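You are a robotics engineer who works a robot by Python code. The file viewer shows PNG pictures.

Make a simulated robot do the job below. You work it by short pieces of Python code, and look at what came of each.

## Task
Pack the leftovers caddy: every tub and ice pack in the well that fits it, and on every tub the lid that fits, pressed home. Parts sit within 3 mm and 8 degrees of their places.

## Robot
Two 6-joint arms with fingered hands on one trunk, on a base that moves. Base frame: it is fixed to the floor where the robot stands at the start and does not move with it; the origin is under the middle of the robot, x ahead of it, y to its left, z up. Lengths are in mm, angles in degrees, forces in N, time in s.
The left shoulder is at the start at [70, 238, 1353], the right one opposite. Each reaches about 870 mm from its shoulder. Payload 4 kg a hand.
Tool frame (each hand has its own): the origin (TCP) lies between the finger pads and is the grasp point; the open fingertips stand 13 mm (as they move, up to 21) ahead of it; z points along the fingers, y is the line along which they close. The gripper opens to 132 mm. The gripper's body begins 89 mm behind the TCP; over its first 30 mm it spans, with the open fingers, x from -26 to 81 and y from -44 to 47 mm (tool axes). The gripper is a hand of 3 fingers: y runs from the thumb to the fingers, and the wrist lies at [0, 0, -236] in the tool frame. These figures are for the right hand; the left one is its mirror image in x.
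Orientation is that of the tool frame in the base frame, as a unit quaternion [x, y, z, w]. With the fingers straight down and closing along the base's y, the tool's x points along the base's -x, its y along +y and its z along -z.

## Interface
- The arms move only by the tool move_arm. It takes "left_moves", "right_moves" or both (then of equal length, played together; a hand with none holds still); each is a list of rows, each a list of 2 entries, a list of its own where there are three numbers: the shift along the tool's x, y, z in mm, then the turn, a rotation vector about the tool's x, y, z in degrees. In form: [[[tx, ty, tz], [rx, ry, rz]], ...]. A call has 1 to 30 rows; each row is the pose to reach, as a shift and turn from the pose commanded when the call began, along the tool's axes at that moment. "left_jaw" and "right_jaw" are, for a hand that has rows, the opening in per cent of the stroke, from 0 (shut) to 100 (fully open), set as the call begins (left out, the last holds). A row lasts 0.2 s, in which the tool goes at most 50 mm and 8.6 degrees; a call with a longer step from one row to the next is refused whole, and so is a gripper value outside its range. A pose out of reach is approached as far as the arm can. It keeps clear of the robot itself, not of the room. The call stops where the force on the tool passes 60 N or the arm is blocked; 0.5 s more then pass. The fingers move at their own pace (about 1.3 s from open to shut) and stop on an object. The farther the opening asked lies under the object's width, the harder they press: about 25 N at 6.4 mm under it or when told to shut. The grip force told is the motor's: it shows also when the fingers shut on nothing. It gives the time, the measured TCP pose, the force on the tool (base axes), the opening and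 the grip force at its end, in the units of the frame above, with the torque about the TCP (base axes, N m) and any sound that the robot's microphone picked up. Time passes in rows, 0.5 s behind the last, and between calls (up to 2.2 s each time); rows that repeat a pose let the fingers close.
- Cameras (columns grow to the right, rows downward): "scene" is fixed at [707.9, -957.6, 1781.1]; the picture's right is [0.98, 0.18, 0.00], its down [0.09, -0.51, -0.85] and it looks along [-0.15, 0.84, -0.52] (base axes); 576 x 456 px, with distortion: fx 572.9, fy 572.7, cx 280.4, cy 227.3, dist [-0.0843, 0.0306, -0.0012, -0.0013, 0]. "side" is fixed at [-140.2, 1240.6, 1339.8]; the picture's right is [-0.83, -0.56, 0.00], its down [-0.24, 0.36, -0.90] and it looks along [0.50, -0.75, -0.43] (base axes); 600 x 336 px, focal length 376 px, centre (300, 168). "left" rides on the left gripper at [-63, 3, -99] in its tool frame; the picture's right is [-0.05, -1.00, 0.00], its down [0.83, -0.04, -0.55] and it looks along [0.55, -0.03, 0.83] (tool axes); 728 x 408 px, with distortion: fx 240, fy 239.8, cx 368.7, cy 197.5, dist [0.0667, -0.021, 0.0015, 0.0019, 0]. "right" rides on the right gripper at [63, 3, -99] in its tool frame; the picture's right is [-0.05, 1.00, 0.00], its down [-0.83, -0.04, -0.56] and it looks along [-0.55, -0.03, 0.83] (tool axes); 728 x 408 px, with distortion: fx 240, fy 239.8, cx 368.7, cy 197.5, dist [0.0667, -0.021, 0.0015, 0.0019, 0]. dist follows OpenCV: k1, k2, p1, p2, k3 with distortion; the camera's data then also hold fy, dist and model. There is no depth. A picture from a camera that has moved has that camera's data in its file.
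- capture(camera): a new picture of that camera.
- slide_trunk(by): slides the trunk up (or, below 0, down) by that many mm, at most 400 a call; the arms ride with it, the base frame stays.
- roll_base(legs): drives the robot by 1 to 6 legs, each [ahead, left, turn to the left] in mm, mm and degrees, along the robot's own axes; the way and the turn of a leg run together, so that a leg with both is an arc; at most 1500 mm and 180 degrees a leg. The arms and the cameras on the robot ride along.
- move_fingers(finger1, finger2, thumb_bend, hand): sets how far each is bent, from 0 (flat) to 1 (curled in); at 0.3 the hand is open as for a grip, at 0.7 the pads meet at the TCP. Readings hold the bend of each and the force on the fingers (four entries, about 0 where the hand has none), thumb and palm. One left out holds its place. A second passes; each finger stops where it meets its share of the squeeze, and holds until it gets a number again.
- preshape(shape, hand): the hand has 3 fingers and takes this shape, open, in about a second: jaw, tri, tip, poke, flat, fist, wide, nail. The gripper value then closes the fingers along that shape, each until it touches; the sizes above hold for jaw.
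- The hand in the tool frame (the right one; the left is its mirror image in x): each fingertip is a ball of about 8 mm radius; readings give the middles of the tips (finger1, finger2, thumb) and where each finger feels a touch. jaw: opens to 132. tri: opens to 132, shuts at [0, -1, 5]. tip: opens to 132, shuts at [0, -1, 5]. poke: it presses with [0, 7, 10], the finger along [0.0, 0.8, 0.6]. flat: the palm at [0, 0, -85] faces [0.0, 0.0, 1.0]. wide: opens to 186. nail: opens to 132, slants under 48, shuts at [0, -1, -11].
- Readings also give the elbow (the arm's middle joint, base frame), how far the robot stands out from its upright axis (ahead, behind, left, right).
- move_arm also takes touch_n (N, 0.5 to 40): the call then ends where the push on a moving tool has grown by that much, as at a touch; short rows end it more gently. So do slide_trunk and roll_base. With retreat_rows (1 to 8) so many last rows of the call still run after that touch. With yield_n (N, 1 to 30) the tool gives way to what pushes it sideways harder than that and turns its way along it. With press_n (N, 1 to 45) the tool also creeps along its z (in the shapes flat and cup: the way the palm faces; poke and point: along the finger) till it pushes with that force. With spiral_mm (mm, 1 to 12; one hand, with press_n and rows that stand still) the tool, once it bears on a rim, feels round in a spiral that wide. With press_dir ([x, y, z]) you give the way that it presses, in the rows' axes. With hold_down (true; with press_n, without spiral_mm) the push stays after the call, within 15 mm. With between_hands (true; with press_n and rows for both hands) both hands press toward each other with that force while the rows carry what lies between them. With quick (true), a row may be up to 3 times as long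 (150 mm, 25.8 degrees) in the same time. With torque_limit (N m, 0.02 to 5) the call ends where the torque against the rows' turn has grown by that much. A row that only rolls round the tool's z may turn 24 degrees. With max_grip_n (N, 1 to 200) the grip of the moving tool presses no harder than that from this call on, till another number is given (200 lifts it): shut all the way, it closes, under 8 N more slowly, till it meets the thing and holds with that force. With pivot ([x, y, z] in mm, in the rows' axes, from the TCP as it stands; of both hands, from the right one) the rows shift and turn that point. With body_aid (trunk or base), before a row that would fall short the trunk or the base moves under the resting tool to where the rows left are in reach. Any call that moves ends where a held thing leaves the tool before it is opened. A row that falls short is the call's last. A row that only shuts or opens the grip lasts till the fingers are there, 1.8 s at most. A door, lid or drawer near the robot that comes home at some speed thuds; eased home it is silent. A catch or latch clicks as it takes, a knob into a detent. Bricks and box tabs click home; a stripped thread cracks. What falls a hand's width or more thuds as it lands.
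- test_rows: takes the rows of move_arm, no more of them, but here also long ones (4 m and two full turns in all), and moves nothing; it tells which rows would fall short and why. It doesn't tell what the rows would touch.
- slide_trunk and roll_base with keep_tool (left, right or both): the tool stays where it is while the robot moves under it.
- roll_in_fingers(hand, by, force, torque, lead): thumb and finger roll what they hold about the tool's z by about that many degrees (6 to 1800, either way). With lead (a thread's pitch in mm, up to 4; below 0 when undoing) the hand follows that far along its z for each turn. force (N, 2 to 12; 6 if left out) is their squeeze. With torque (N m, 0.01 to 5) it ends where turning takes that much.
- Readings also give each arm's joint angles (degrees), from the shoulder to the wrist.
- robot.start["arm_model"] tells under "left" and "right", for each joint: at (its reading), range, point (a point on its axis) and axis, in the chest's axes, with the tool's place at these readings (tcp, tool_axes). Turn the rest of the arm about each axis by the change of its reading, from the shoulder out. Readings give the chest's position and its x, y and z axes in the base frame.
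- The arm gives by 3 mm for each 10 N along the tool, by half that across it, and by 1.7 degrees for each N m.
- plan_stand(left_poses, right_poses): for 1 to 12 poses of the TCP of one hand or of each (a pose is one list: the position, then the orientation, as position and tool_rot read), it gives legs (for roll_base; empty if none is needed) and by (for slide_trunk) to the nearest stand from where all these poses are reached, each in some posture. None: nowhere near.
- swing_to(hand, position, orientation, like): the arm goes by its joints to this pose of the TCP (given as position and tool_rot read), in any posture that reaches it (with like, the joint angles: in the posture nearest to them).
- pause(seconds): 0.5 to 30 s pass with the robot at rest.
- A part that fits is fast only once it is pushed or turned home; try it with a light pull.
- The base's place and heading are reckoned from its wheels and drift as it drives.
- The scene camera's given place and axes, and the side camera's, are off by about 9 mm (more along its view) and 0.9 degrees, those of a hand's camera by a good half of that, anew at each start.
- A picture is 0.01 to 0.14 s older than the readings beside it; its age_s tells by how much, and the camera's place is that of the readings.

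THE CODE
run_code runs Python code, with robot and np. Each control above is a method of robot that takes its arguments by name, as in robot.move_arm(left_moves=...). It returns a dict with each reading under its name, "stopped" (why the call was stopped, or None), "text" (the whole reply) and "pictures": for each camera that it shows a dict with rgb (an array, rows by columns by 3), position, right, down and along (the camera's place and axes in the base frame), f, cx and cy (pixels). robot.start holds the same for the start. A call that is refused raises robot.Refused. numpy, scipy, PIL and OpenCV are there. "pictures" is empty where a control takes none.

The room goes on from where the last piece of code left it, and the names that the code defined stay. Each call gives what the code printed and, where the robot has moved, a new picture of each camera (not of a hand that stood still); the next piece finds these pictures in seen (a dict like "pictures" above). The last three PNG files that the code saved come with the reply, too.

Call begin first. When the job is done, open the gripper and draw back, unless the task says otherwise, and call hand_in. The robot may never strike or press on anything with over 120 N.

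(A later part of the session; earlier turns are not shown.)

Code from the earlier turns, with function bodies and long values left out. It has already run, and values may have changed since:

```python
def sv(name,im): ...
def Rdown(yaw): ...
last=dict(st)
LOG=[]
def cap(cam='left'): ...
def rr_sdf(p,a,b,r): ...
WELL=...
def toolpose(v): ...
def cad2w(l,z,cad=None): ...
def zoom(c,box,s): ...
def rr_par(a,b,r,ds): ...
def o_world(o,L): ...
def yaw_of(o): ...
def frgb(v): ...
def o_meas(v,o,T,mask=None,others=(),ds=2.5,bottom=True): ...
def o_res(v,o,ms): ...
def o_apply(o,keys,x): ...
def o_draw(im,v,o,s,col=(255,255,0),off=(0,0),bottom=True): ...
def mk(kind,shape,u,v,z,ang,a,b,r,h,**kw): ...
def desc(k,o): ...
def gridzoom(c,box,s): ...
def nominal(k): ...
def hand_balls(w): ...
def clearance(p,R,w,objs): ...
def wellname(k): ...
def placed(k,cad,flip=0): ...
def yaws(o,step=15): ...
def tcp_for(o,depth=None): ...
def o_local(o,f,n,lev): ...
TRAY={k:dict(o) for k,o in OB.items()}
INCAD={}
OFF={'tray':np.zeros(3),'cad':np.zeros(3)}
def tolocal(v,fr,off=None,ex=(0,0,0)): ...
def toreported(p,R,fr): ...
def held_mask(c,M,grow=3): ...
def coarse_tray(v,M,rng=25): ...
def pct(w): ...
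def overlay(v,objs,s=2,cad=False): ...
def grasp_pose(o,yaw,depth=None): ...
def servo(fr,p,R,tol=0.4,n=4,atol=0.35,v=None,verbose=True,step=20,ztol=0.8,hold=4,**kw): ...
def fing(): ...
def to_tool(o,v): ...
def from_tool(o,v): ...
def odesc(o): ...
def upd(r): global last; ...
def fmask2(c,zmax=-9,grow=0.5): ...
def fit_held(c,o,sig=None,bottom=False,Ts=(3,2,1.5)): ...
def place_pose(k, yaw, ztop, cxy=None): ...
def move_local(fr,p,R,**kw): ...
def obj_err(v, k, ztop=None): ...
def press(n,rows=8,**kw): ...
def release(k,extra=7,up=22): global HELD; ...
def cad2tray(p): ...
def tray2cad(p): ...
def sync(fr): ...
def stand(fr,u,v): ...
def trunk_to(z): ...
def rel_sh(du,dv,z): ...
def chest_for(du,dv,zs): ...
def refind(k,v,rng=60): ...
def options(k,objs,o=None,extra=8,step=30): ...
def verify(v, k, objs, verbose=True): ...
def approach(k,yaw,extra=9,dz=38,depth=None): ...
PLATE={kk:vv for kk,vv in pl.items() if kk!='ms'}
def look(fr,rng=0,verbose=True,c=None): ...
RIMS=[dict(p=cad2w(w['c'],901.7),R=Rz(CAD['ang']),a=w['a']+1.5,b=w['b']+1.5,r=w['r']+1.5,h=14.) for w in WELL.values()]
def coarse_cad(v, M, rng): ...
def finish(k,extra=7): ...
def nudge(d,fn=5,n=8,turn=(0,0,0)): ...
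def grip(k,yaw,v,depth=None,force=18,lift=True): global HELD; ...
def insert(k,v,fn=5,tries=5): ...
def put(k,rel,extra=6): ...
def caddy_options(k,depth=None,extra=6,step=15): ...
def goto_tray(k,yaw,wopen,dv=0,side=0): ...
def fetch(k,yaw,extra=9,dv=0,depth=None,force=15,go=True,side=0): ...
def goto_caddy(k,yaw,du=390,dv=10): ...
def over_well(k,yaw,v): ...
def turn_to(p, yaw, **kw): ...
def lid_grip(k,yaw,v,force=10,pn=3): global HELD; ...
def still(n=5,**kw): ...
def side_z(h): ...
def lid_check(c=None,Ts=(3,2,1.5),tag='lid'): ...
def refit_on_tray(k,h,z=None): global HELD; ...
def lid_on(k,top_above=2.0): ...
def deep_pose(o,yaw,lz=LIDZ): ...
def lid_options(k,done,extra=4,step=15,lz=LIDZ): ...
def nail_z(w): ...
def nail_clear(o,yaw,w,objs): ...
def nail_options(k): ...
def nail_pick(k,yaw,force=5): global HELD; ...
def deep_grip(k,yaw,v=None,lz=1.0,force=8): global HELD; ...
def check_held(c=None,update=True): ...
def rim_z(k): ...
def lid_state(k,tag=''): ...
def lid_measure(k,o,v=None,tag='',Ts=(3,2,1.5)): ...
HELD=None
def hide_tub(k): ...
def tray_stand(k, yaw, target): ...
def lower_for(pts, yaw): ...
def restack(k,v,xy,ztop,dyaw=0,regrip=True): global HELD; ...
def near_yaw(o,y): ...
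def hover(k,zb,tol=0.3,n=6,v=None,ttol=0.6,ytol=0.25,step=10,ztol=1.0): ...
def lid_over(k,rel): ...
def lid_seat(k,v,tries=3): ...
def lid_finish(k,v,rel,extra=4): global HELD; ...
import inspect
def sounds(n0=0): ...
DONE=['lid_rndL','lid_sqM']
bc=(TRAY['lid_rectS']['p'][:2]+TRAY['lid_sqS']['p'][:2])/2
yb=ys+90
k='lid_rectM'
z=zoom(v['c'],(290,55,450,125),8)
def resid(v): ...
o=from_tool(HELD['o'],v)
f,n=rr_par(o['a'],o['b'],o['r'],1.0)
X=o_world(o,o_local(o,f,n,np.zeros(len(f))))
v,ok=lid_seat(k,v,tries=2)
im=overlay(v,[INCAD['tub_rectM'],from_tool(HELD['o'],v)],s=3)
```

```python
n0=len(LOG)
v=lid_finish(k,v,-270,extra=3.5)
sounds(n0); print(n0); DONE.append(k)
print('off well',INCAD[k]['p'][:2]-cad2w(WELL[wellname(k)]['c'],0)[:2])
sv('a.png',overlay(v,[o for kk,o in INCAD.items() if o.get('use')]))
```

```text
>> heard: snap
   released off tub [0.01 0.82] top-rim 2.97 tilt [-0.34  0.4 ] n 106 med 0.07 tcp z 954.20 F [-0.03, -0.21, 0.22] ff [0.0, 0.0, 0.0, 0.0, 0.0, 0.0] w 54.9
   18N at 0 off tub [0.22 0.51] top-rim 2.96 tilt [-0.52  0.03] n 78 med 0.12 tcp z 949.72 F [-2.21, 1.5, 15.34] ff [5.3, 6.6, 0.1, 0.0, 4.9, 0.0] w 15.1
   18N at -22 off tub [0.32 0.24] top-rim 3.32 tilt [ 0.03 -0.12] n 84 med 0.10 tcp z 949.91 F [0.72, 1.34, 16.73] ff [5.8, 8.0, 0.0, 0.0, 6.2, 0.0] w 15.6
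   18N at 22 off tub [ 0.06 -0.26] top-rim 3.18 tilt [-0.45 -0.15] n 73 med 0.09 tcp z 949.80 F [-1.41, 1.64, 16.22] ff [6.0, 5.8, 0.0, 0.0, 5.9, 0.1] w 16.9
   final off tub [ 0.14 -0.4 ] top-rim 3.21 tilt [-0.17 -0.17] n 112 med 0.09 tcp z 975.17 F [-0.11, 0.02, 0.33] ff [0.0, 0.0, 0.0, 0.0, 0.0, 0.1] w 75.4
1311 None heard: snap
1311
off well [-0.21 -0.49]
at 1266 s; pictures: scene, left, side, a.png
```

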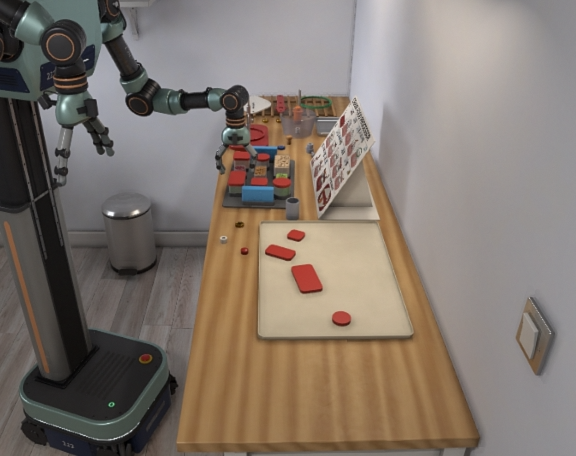

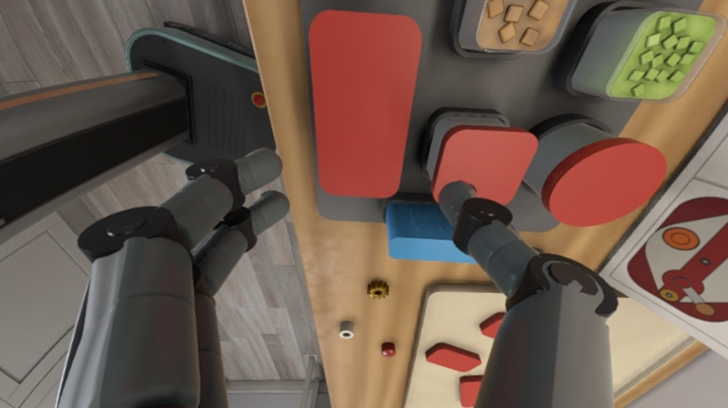

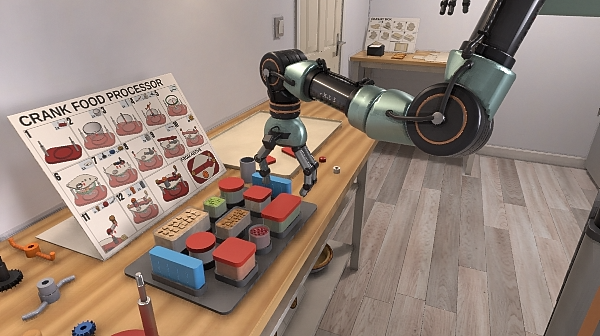

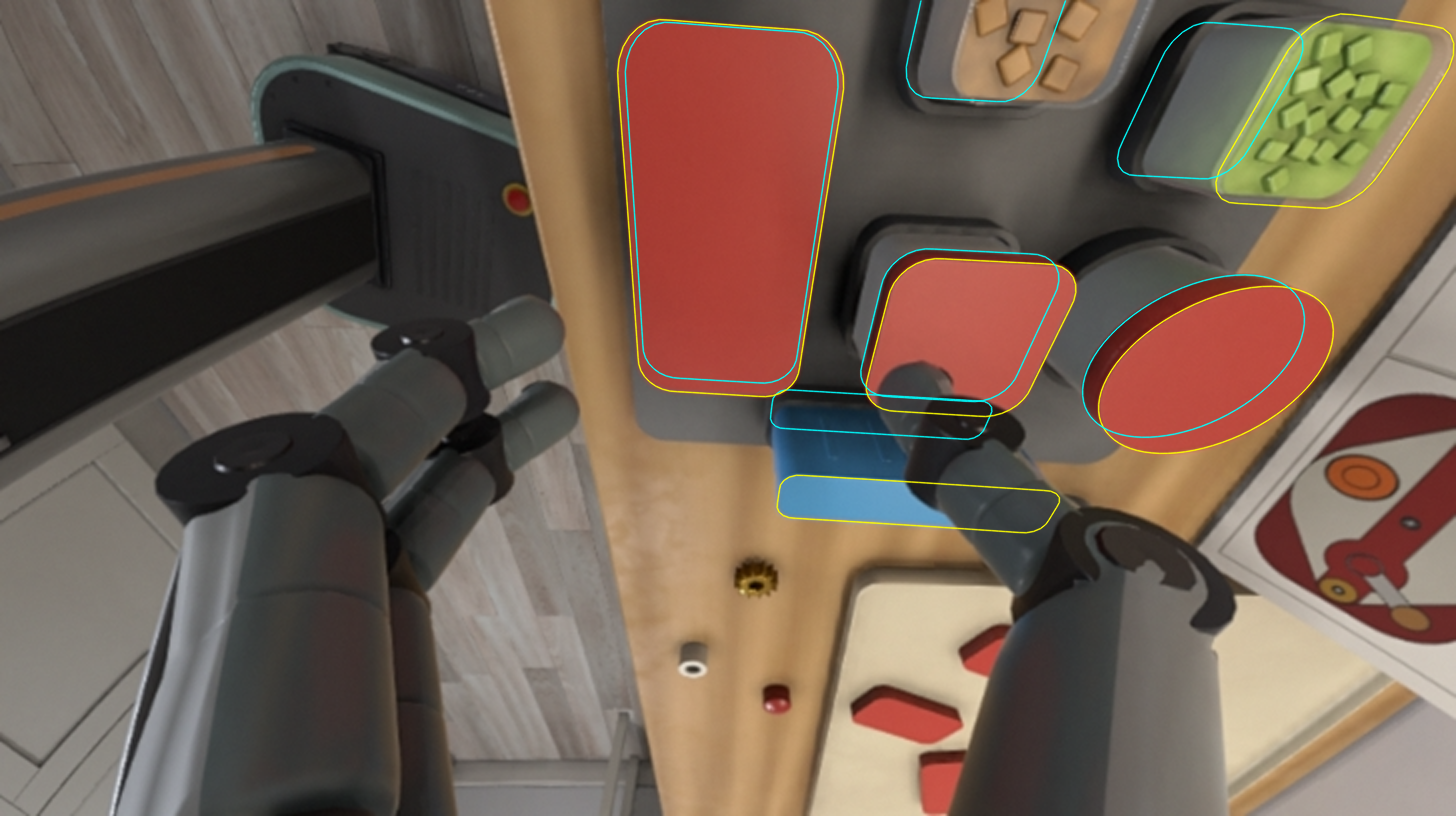

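```python
k='lid_rectL'; print(nail_options(k)); yaw=near_yaw(TRAY[k],-67)
v=tray_stand(k,yaw,bc); lower_for([TRAY[k]['p'],bc],yaw)
v=look('tray')
for kk in ('lid_rectS','lid_sqS'): verify(v,kk,TRAY)
v=nail_pick(k,yaw)
v=restack(k,v,bc,893.2,yb-yaw)
sv('a.png',overlay(v,TRAY.values()))
```

```text
[(np.float64(-246.9), 74.2, 'lid_rectS'), (np.float64(-66.9), 86.0, 'lid_rectS')]
look tray [-46.86 144.38  13.33  -0.71   0.29  -0.  ] n 279 med 0.07
  reach [[468.823033167512, -65.7409402068141], [429.4563036190066, 100.68092733090957]] trunk 1486 9.5
look tray [-47.36 144.02  13.09   0.79   0.16  -0.41] n 357 med 0.09
  verify lid_rectS shift [-0.35  0.18] turn 0.26 inlier frac 0.96
  verify lid_sqS shift [-0.06 -0.1 ] turn 0.20 inlier frac 0.94
  servo err [  2.77  -1.06 -41.14] [-0.01  0.45  0.2 ] n 356 med 0.10
  servo err [-0.71  2.34  1.26] [-0.02  0.08 -0.15] n 353 med 0.12
  servo err [-1.06 -0.25  1.26] [-0.03  0.1  -0.14] n 357 med 0.11
  verify lid_rectL shift [ 0.03 -0.06] turn -0.03 inlier frac 0.87
  servo err [ -1.06  -0.25 -11.75] [-0.03  0.09 -0.13] n 357 med 0.11
  servo err [-0.67 -1.59 -1.74] [-0.04  0.09 -0.12] n 341 med 0.12
  servo err [-0.14  0.19  0.61] [-0.08  0.04  0.38] n 337 med 0.12
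  verify lid_rectL shift [ 0.03 -0.05] turn -0.02 inlier frac 0.73
  w 63.1 gf 0.1 ff [2.8, 1.5, 0.0, 0.1, 0.4, 0.1] touch [[-12.2, 37.7, 8.7], [10.7, 39.4, 8.7], [-0.4, -42.7, 9.1]] F [-0.3, 0.5, 4.7] tips [[-12.1, 38.2, -0.9], [11.5, 39.6, -0.9], [0.2, -41.4, -2.5]]
  w 60.7 gf 4.8 ff [3.2, 2.0, 0.1, 0.0, 5.4, 0.1] touch [[-12.7, 32.5, 2.4], [10.3, 31.9, 1.9], [0.3, -33.2, 2.4]] F [-0.2, 0.3, 4.8] tips [[-11.8, 37.6, -2.1], [11.8, 37.3, -2.1], [-0.3, -37.4, -2.9]]
  w 61.0 gf 4.9 ff [2.8, 1.7, 0.1, 0.0, 3.8, 0.0] touch [[-12.0, 31.9, 1.6], [10.8, 32.5, 0.8], [-0.1, -31.7, 0.0]] F [0.1, -1.3, 2.1] tips [[-11.8, 37.6, -2.1], [11.8, 37.3, -2.1], [-0.3, -37.4, -2.9]]
   lid p [ 0.08  0.36 -1.91]  tilt(x,y) [-0.01  0.17] yaw 179.72 n 125 med 0.09 edge z f/t [-1.82, -2.0] w 61.0
   lid p [ 0.16  0.28 -1.81]  tilt(x,y) [-0.03  0.02] yaw 179.77 n 119 med 0.10 edge z f/t [-1.8, -1.83] w 61.0
  over support err [1.55 0.  ] gap 4.1
   lid p [ 0.16  0.29 -1.82]  tilt(x,y) [0. 0.] yaw 179.74 n 109 med 0.09 edge z f/t [-1.81, -1.82] w 61.0
  set down at z 902.0 err [-0.02 -0.1 ]
lid_rectL  uv [557.83 289.51] z 901.8 ang -117.5 size 112.8 x 58.9 r 11.1 h 8.6 z0 893.2 fd 0.0 n 112 med 0.08
at 1304 s; pictures: scene, right, left, side, a.png
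```

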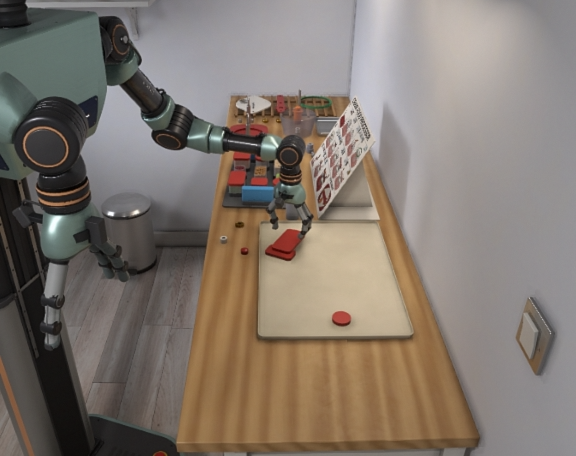

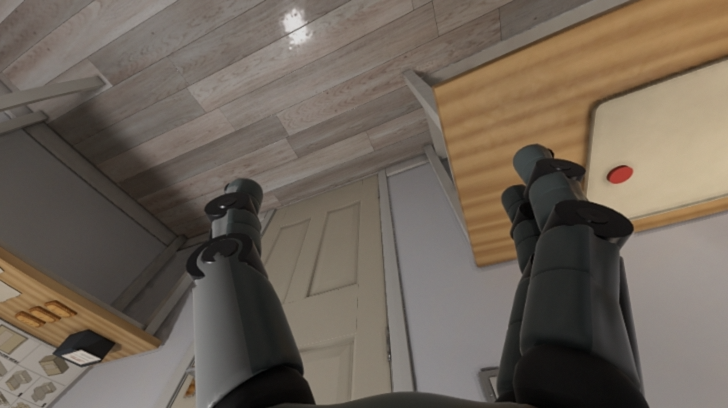

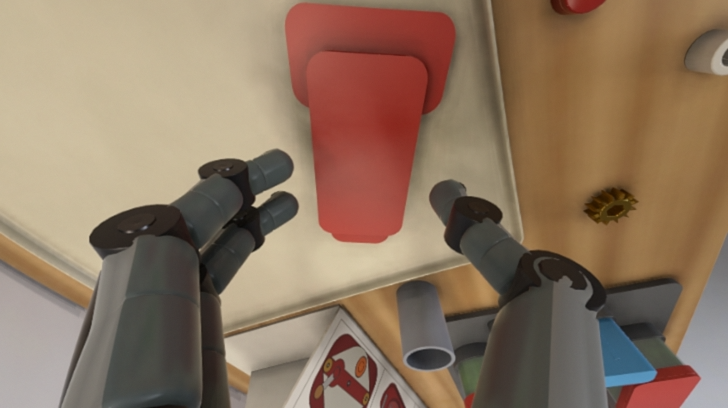

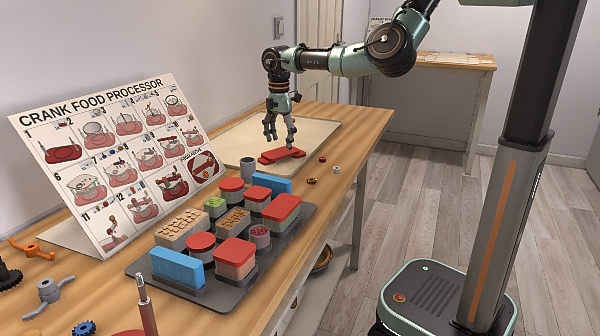

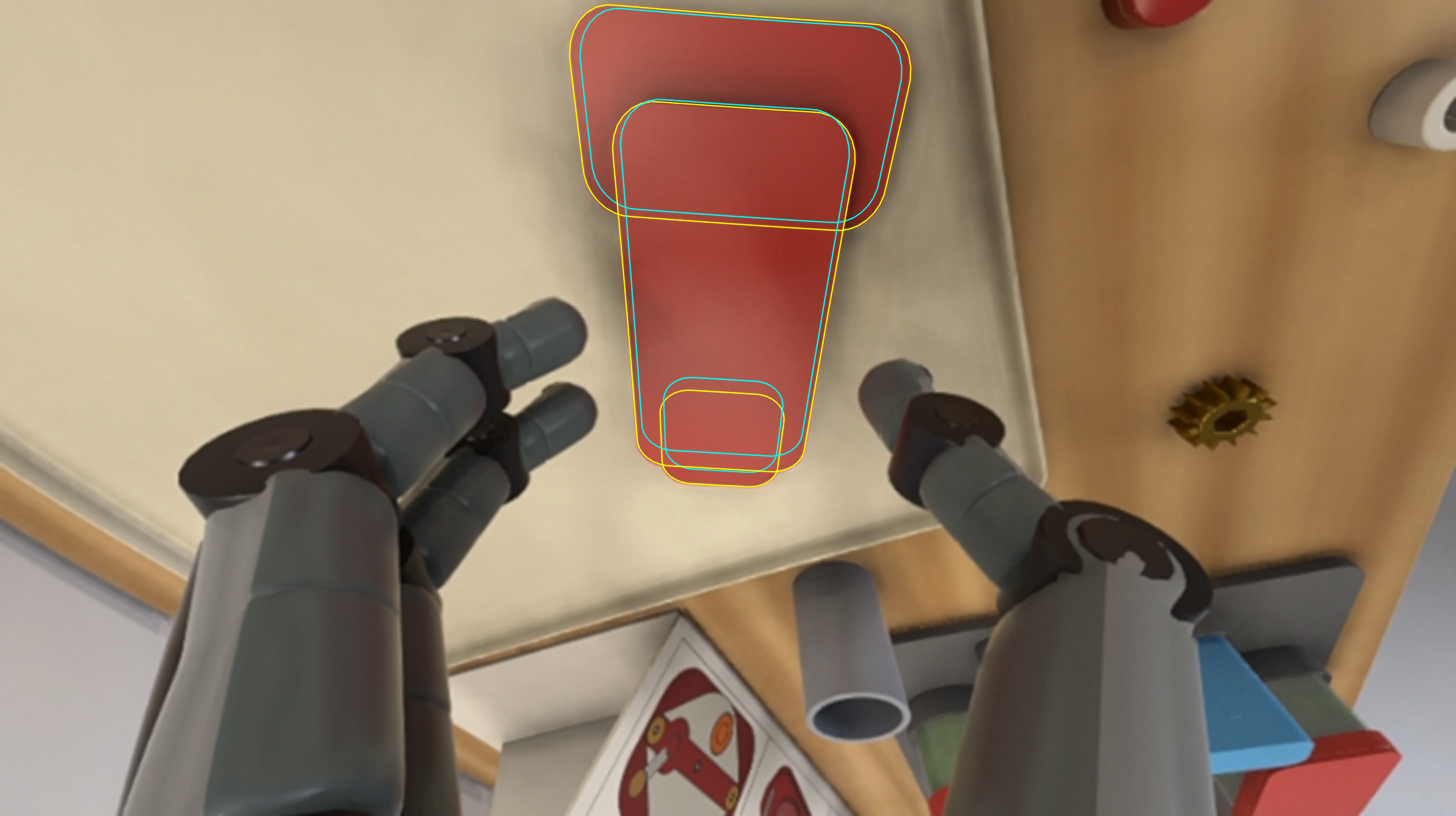

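```python
deep_grip(k,near_yaw(TRAY[k],yb),v,lz=1.0)
v=look('tray',verbose=False); im=overlay(v,[from_tool(HELD['o'],v)],s=3); sv('a.png',im[0:950,700:1500])
```

```text
servo err [  1.39   0.8  -17.68] [0.03 0.72 0.3 ] n 171 med 0.12
  servo err [-0.21  0.34  0.19] [ 0.12 -0.11  0.25] n 158 med 0.10
  verify lid_rectL shift [0.04 0.04] turn 0.06 inlier frac 0.74
  servo err [ -0.21   0.34 -17.81] [ 0.12 -0.11  0.25] n 158 med 0.10
  servo err [-0.4  -0.58 -1.42] [-0.07 -0.17 -0.08] n 134 med 0.13
  servo err [-0.51 -0.27 -0.45] [-0.15 -0.31 -0.09] n 134 med 0.13
  w 54.6 gf 8.6 ff [3.6, 3.6, 0.0, 0.0, 7.2, 0.0] touch [[-11.4, 29.5, 5.2], [11.9, 29.3, 5.3], [0.1, -30.3, 2.8]] F [-0.5, 0.9, 0.0] tips [[-11.9, 34.9, 4.6], [11.7, 34.7, 5.6], [0.1, -35.4, 4.3]]
   lid p [-0.39 -0.33  0.31]  tilt(x,y) [-0.13  0.18] yaw 180.00 n 113 med 0.08 edge z f/t [0.4, 0.21] w 54.6
   lid p [-0.4  -0.33  0.33]  tilt(x,y) [-0.15  0.2 ] yaw -179.98 n 118 med 0.07 edge z f/t [0.43, 0.22] w 54.6
at 1311 s; pictures: scene, left, side, a.png
```

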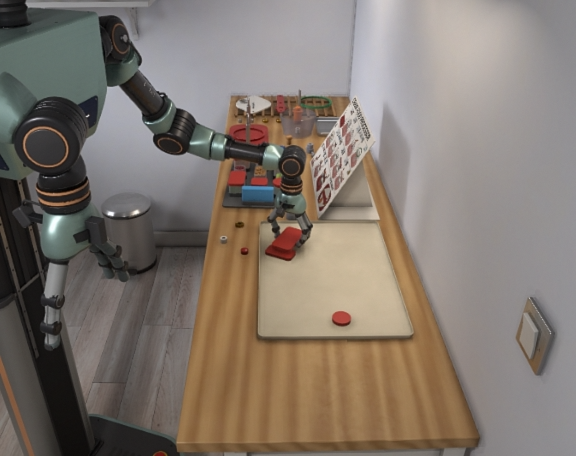

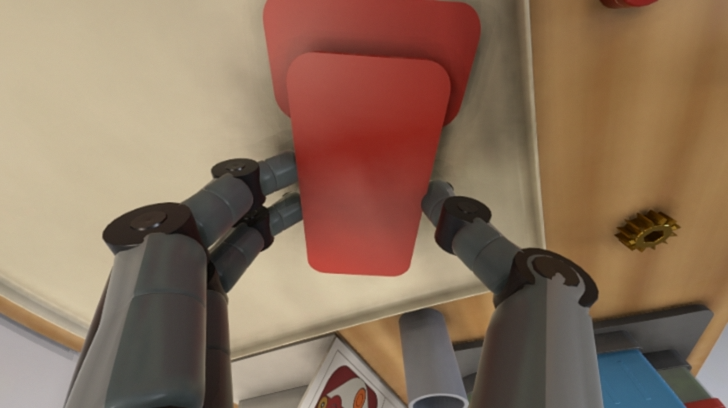

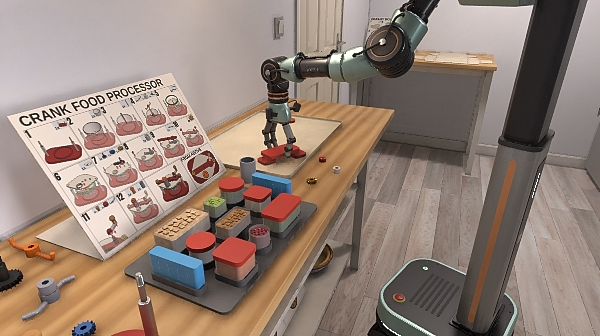

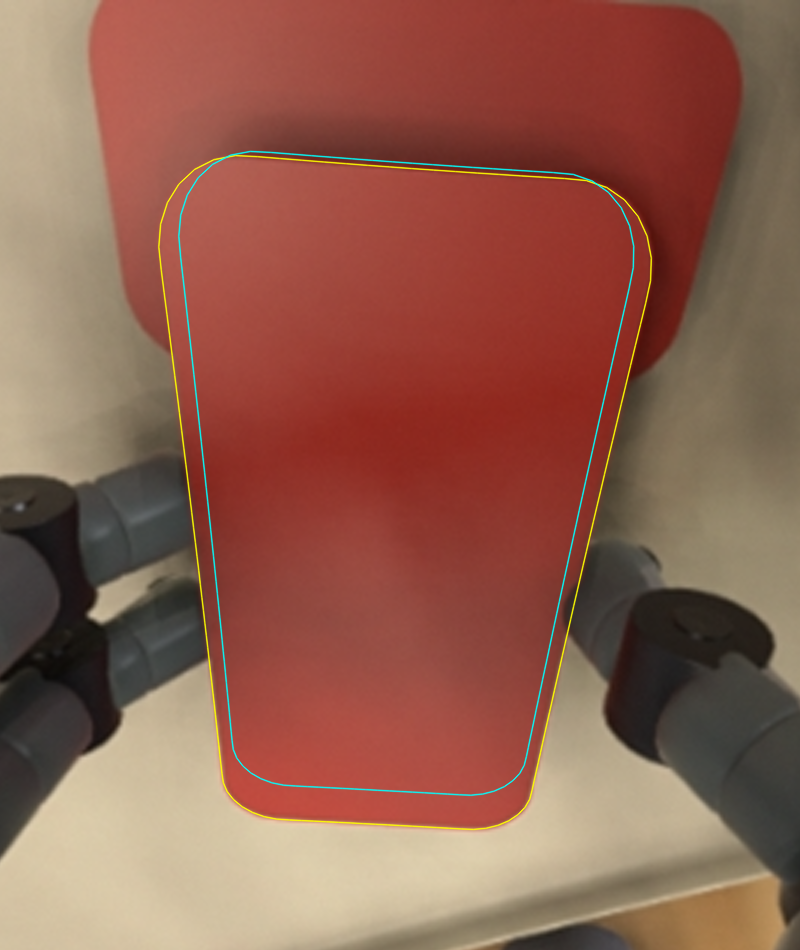

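```python
src=inspect.getsource(lid_over).replace("rim_z(k)+2.5","rim_z(k)+4.0").replace("tol=0.45,n=8","tol=0.45,n=6"); exec(src)
v=lid_over(k,-90)
print(odesc(HELD['o']))
sv('a.png',overlay(v,[o for kk,o in INCAD.items() if o.get('use')]+[from_tool(HELD['o'],v)],cad=True))
```

```text
lid p [-0.38 -0.35  0.24]  tilt(x,y) [-0.23  0.23] yaw -179.98 n 120 med 0.13 edge z f/t [0.36, 0.12] w 54.2
look cad [-155.68   69.59   13.81    0.5     0.     -0.01] n 241 med 0.08
  clearance (8.0, 'lid_rndM')
  hover err [ 2.15 -2.36] zb 976.12 [0.14 0.48 0.05] n 243 med 0.10
  hover err [-1.75  1.27] zb 956.48 [ 0.19  0.02 -0.07] n 280 med 0.13
  hover err [0.45 0.04] zb 956.81 [ 0.2   0.1  -0.06] n 268 med 0.14
  hover err [0.45 0.04] zb 956.81 [ 0.2   0.1  -0.06] n 268 med 0.14
  hover err [-0.16  0.24] zb 939.68 [ 0.12 -0.03 -0.06] n 253 med 0.15
p [-0.47 -0.36  0.18]  tilt(x,y) [-0.29  0.51] yaw 179.96 n 119 med 0.11
at 1324 s; pictures: scene, right, left, side, a.png
```

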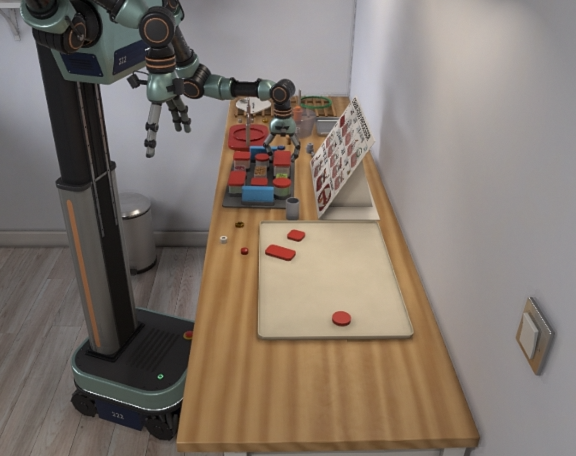

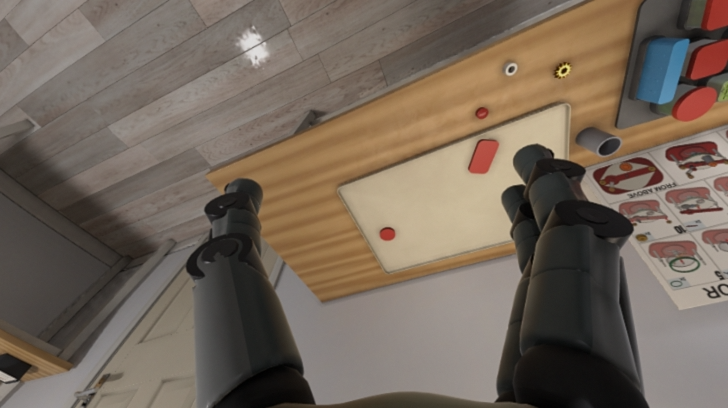

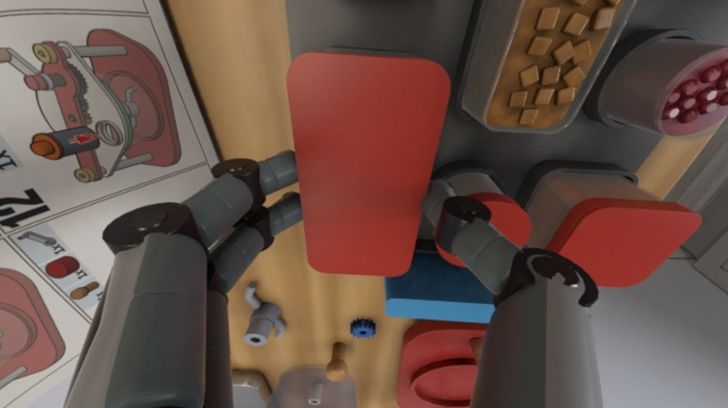

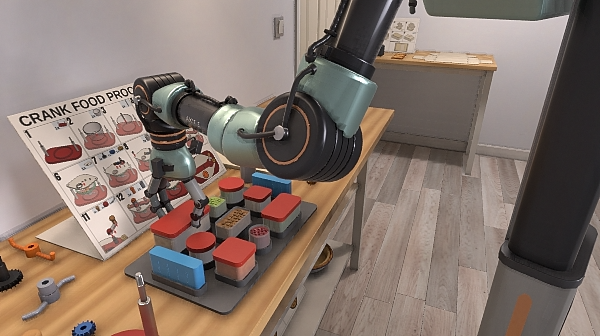

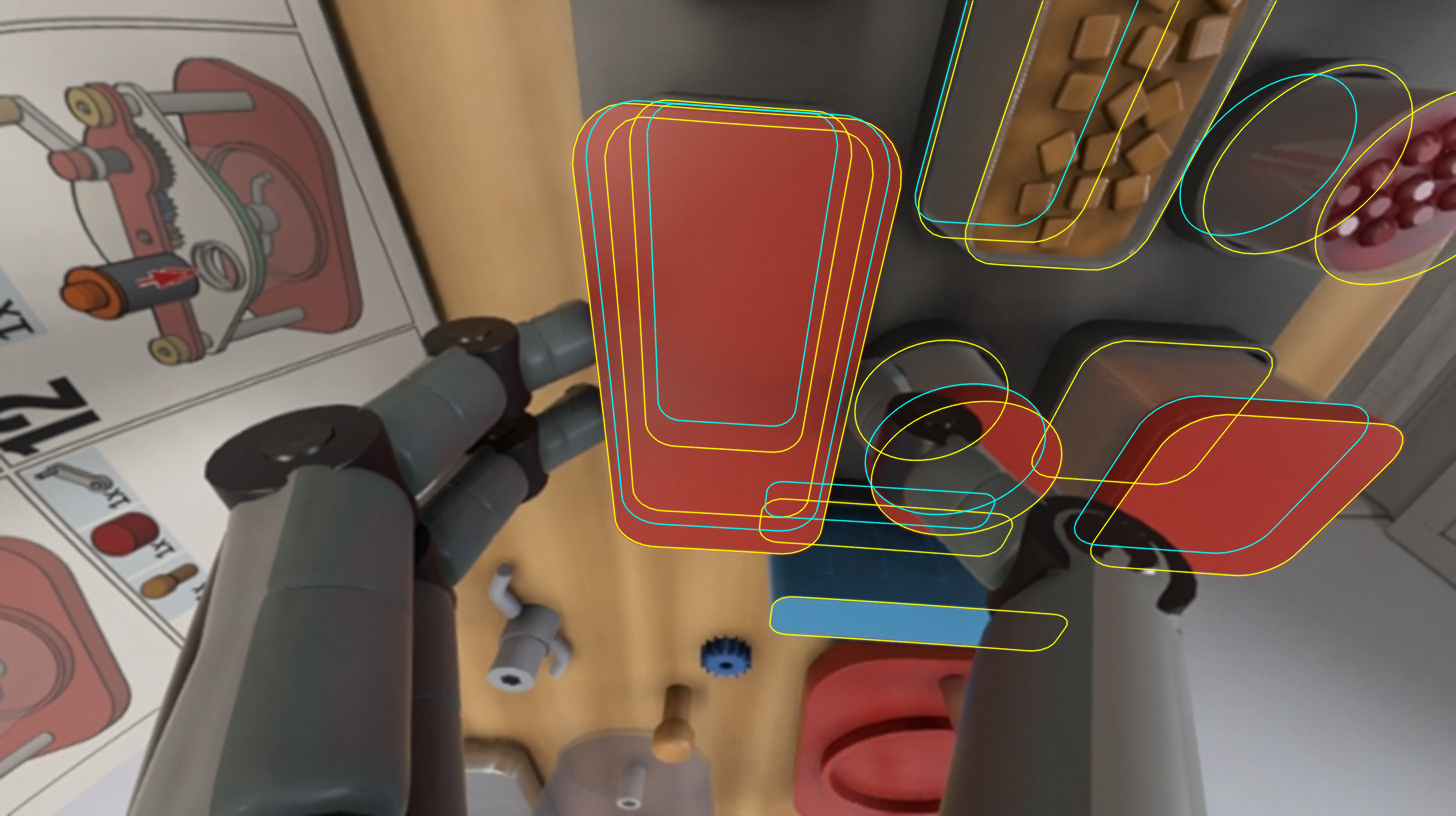

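```python
n0=len(LOG)
v,ok=lid_seat(k,v,tries=2); print(ok)
if ok:
    v=lid_finish(k,v,-90,extra=4); DONE.append(k)
    print('off well',INCAD[k]['p'][:2]-cad2w(WELL[wellname(k)]['c'],0)[:2])
sounds(n0)
sv('a.png',overlay(v,[o for kk,o in INCAD.items() if o.get('use')]))
```

```text
3N err [0.06 0.08] top-rim 2.98 tilt/turn [ 0.04 -0.11 -0.06] edge z [0.32, -0.29] F [0.17, 0.15, -0.22] [0.2, 1.4, 1.0] T [0.04, 0.02, 0.02] gf 8.1 n 112
   7N err [-0.01  0.2 ] top-rim 2.93 tilt/turn [ 0.03 -0.28 -0.01] edge z [-0.72, -1.6] F [0.19, 0.45, 5.14] [0.3, 1.1, 7.2] T [0.02, 0.0, -0.02] gf 8.0 n 118
True
  >> heard: snap
   released off tub [0.23 0.45] top-rim 2.61 tilt [ 0.32 -0.08] n 121 med 0.09 tcp z 957.78 F [0.31, -0.03, 0.34] ff [0.1, 0.1, 0.0, 0.0, 0.0, 0.0] w 63.0
   18N at 0 off tub [0.49 0.04] top-rim 2.74 tilt [0.41 0.02] n 78 med 0.08 tcp z 951.18 F [-0.63, 1.4, 14.96] ff [3.6, 2.7, 0.0, 0.0, 7.9, 0.1] w 15.2
STOPPED: stopped in row 3 (left hand): the held thing left the tool; the commanded pose is now the measured one
   18N at -30 off tub [0.6  0.26] top-rim 2.83 tilt [0.21 0.09] n 98 med 0.08 tcp z 953.97 F [-1.51, 1.2, 16.3] ff [1.2, 2.1, 0.0, 0.0, 15.7, 0.0] w 14.4
   18N at 30 off tub [ 0.74 -0.24] top-rim 3.11 tilt [0.36 0.28] n 58 med 0.07 tcp z 954.18 F [0.13, 2.68, 15.49] ff [1.8, 3.8, 0.0, 0.0, 12.8, 0.0] w 16.0
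   final off tub [ 0.48 -0.23] top-rim 2.92 tilt [ 0.37 -0.08] n 99 med 0.06 tcp z 979.00 F [0.34, 0.04, 0.04] ff [0.1, 0.0, 0.0, 0.0, 0.0, 0.1] w 75.2
off well [ 0.23 -0.71]
1403 None heard: snap
at 1354 s; pictures: scene, left, side, a.png
```

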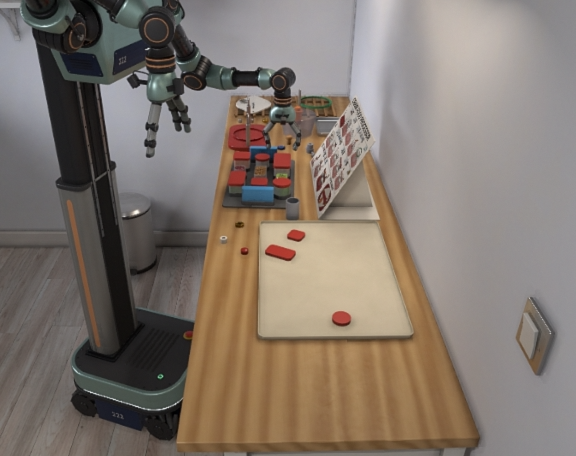

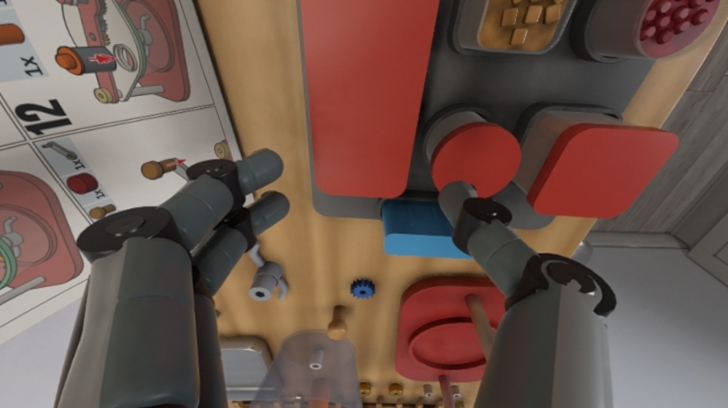

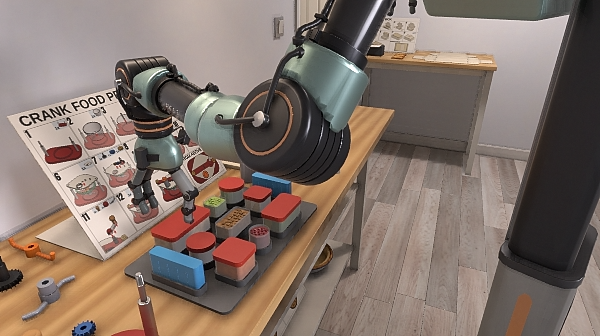

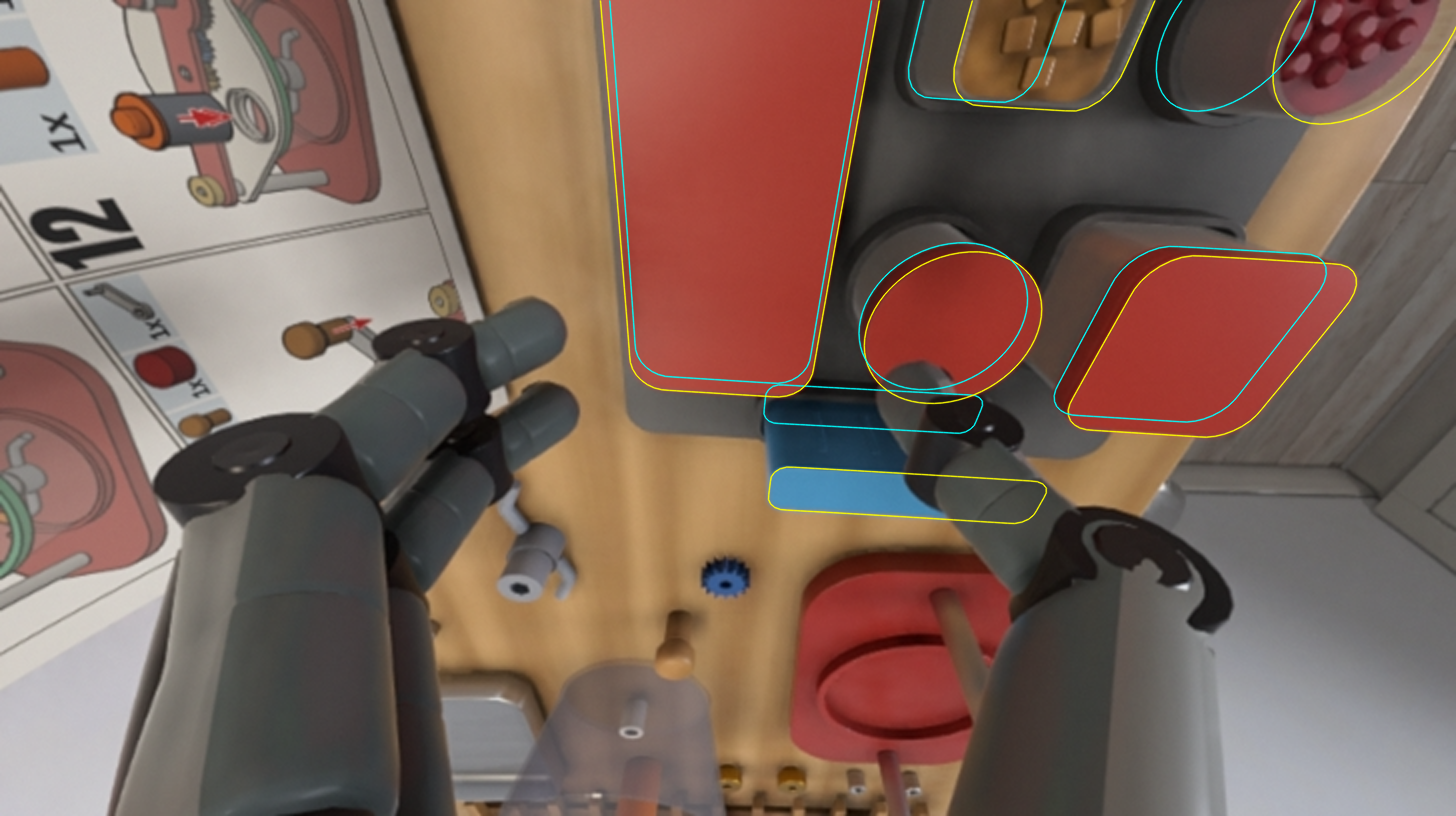

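```python
k='lid_rndS'; sup=TRAY['lid_rectS']; ys=near_yaw(sup,-197); yaw=ys
v=tray_stand(k,yaw,sup['p']); lower_for([TRAY[k]['p'],sup['p']],yaw); v=nail_pick(k,yaw)
v=restack(k,v,sup['p'][:2]+Rdown(ys)[:2,1]*1.3,892.6,ys-yaw)
print('offset on support (tool x,y)',Rdown(ys).T@(TRAY[k]['p']-sup['p']))
sv('a.png',overlay(v,TRAY.values()))
```

```text
look tray [-48.45 160.93  13.39   1.84  -0.    -0.  ] n 68 med 0.06
  reach [[442.8466648511871, -134.7519917513906], [299.6132682704332, 144.3810028179271]] trunk 1486 9.5
  servo err [  1.89   2.34 -53.97] [ 0.28 -0.03 -0.08] n 68 med 0.06
  servo err [ 1.08 -0.63  0.99] [-0.56  0.27 -0.18] n 55 med 0.04
  servo err [0.08 0.34 0.59] [ 0.06 -0.2  -0.24] n 57 med 0.05
  verify lid_rndS shift [-0.  0.] turn 0.00 inlier frac 0.73
  servo err [  0.06   0.32 -12.41] [ 0.06 -0.2  -0.24] n 57 med 0.05
  servo err [-0.69 -0.4   1.16] [-0.08  0.17  0.37] n 55 med 0.05
  servo err [-0.41 -0.59  0.09] [-0.11  0.11  0.37] n 56 med 0.05
  verify lid_rndS shift [0.   0.01] turn 0.00 inlier frac 0.70
  w 48.2 gf 0.0 ff [2.6, 1.3, 0.0, 0.0, 0.5, 0.0] touch [[-13.0, 27.0, -3.2], [9.4, 27.1, -3.5], [-2.1, -28.9, -2.7]] F [-0.5, 0.3, 4.2] tips [[-12.0, 30.4, -11.0], [12.3, 29.9, -10.9], [0.2, -32.8, -11.8]]
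  w 43.0 gf 0.5 ff [2.1, 0.4, 0.0, 0.0, 0.6, 0.1] touch [[-11.5, 24.7, -2.6], [9.9, 25.2, -2.9], [0.6, -30.7, -3.3]] F [0.5, 0.7, 2.9] tips [[-12.1, 29.9, -11.8], [11.8, 29.3, -13.0], [0.3, -31.1, -11.3]]
  w 39.5 gf 4.8 ff [4.0, 2.2, 0.1, 0.1, 4.2, 0.0] touch [[-9.8, 22.7, -8.0], [9.4, 20.5, -9.1], [-1.3, -22.9, -10.9]] F [0.6, 0.3, 2.8] tips [[-11.8, 27.8, -11.3], [12.2, 26.9, -10.7], [-0.1, -29.1, -11.4]]
   lid p [ -0.36   0.47 -12.08]  tilt(x,y) [ 0.37 -0.27] yaw -28.18 n 67 med 0.04 edge z f/t [-12.18, -11.98] w 39.5
   lid p [ -1.47  -0.17 -15.31]  tilt(x,y) [-5.09  3.94] yaw -28.12 n 33 med 0.18 edge z f/t [-13.89, -16.99] w 39.1
  over support err [-0.78 -2.1 ] gap 3.2
   lid p [ -0.8   -0.09 -14.73]  tilt(x,y) [-5.94  3.53] yaw -28.21 n 23 med 0.10 edge z f/t [-13.42, -16.2] w 39.2
  set down at z 901.0 err [0.27 0.44]
lid_rndS   uv [533.18 243.21] z 901.2 ang -0.2 size 44.7 x 44.7 r 22.3 h 8.6 z0 892.6 fd 0.0 n 37 med 0.12
offset on support (tool x,y) [-0.15  1.83 -9.08]
at 1392 s; pictures: scene, right, left, side, a.png
```

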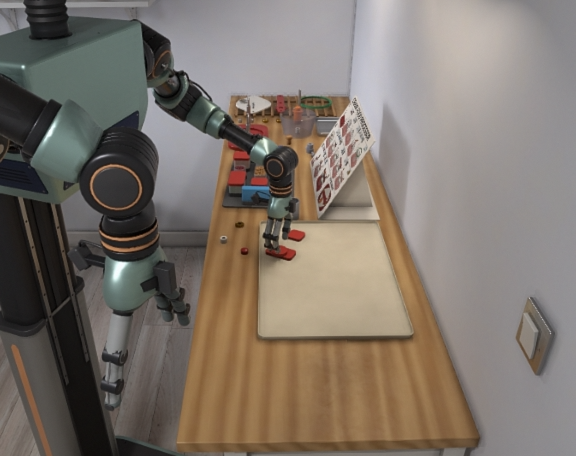

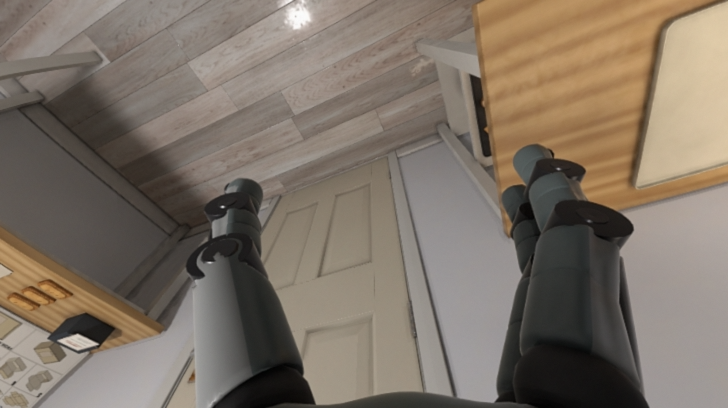

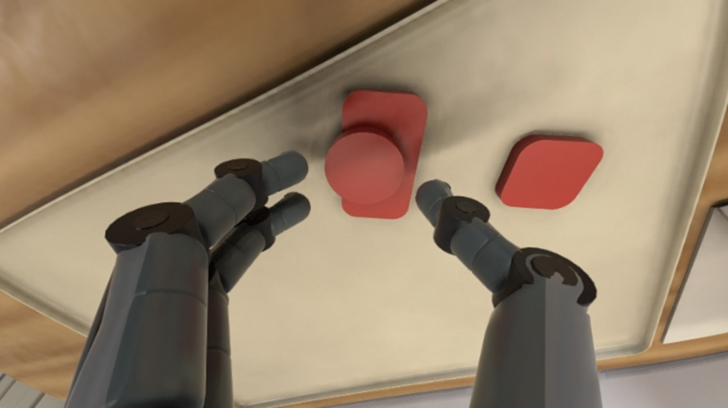

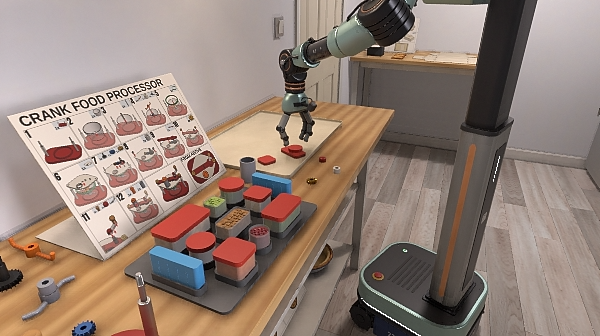

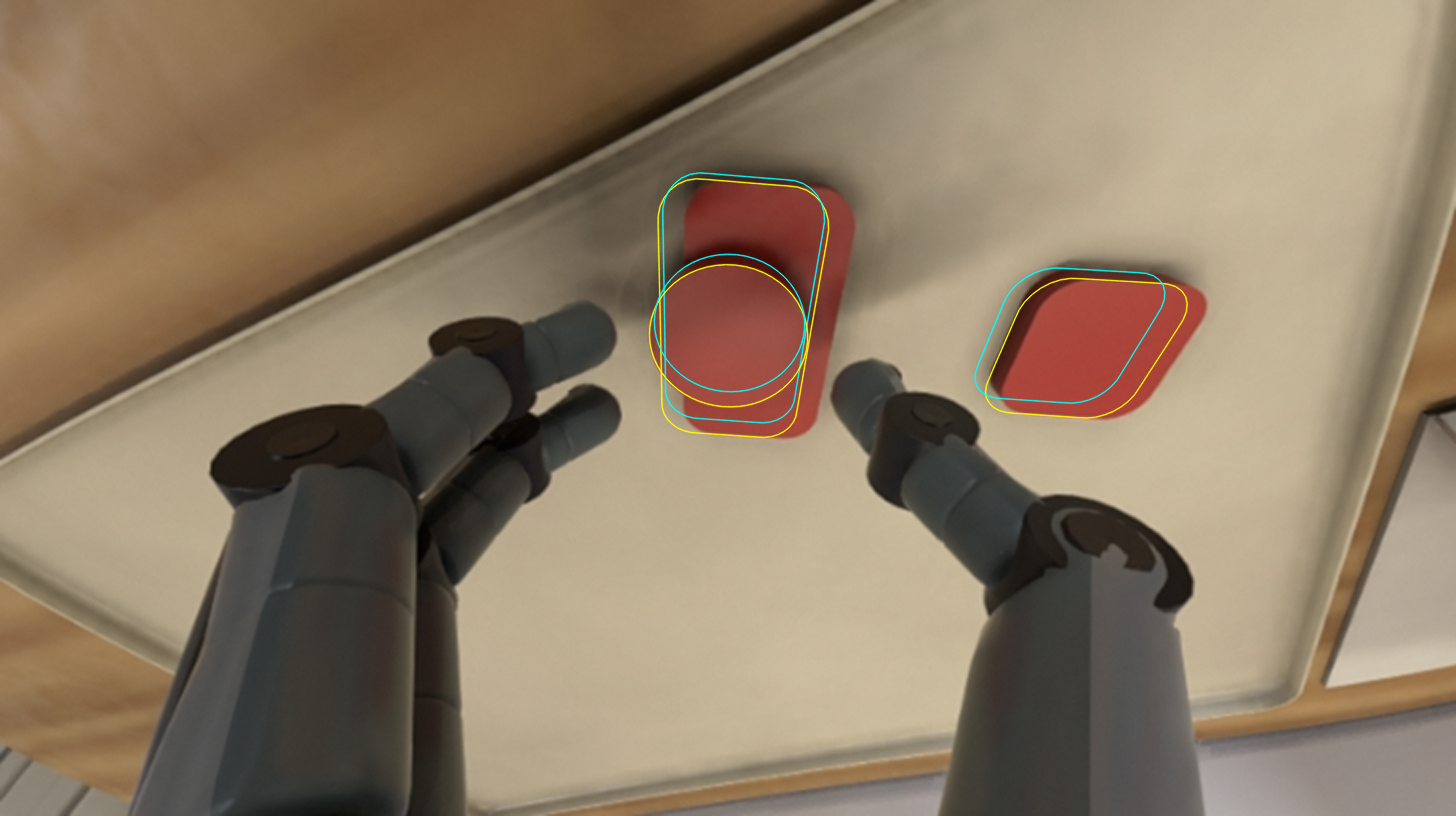

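```python
rs=TRAY.pop('lid_rndS'); tl=to_tool(rs,v)
c=cap(); v=look('tray',rng=14,c=c)
rs=from_tool(tl,v); rs=dict(rs,R=np.eye(3),p=np.r_[rs['p'][:2],901.4]); TRAY['lid_rndS']=rs
v=look('tray',c=c); v=refit_on_tray('lid_rndS',rs,901.4)
for kk in ('lid_rectS','lid_sqS'): verify(v,kk,TRAY)
print('offset on support (tool x,y)',Rdown(ys).T@(TRAY[k]['p']-sup['p']), toolpose(v)[0])
sv('a.png',overlay(v,TRAY.values(),s=3)[150:800,800:1900])
```

```text
look tray [-54.51 151.2   14.56   1.18   0.75   0.  ] n 169 med 0.22
look tray [-54.52 151.12  14.57   1.14   0.78   0.  ] n 201 med 0.18
lid_rndS   uv [529.88 236.99] z 901.4 ang -11.0 size 44.7 x 44.7 r 22.3 h 8.6 z0 892.8 fd 0.0 n 37 med 0.09
  verify lid_rectS shift [0.03 0.15] turn 0.47 inlier frac 0.69
  verify lid_sqS shift [-0.27 -0.91] turn 0.06 inlier frac 0.67
offset on support (tool x,y) [-0.17  8.87 -9.3 ] [474.47 333.38 928.88]
at 1392 s; pictures: a.png
```

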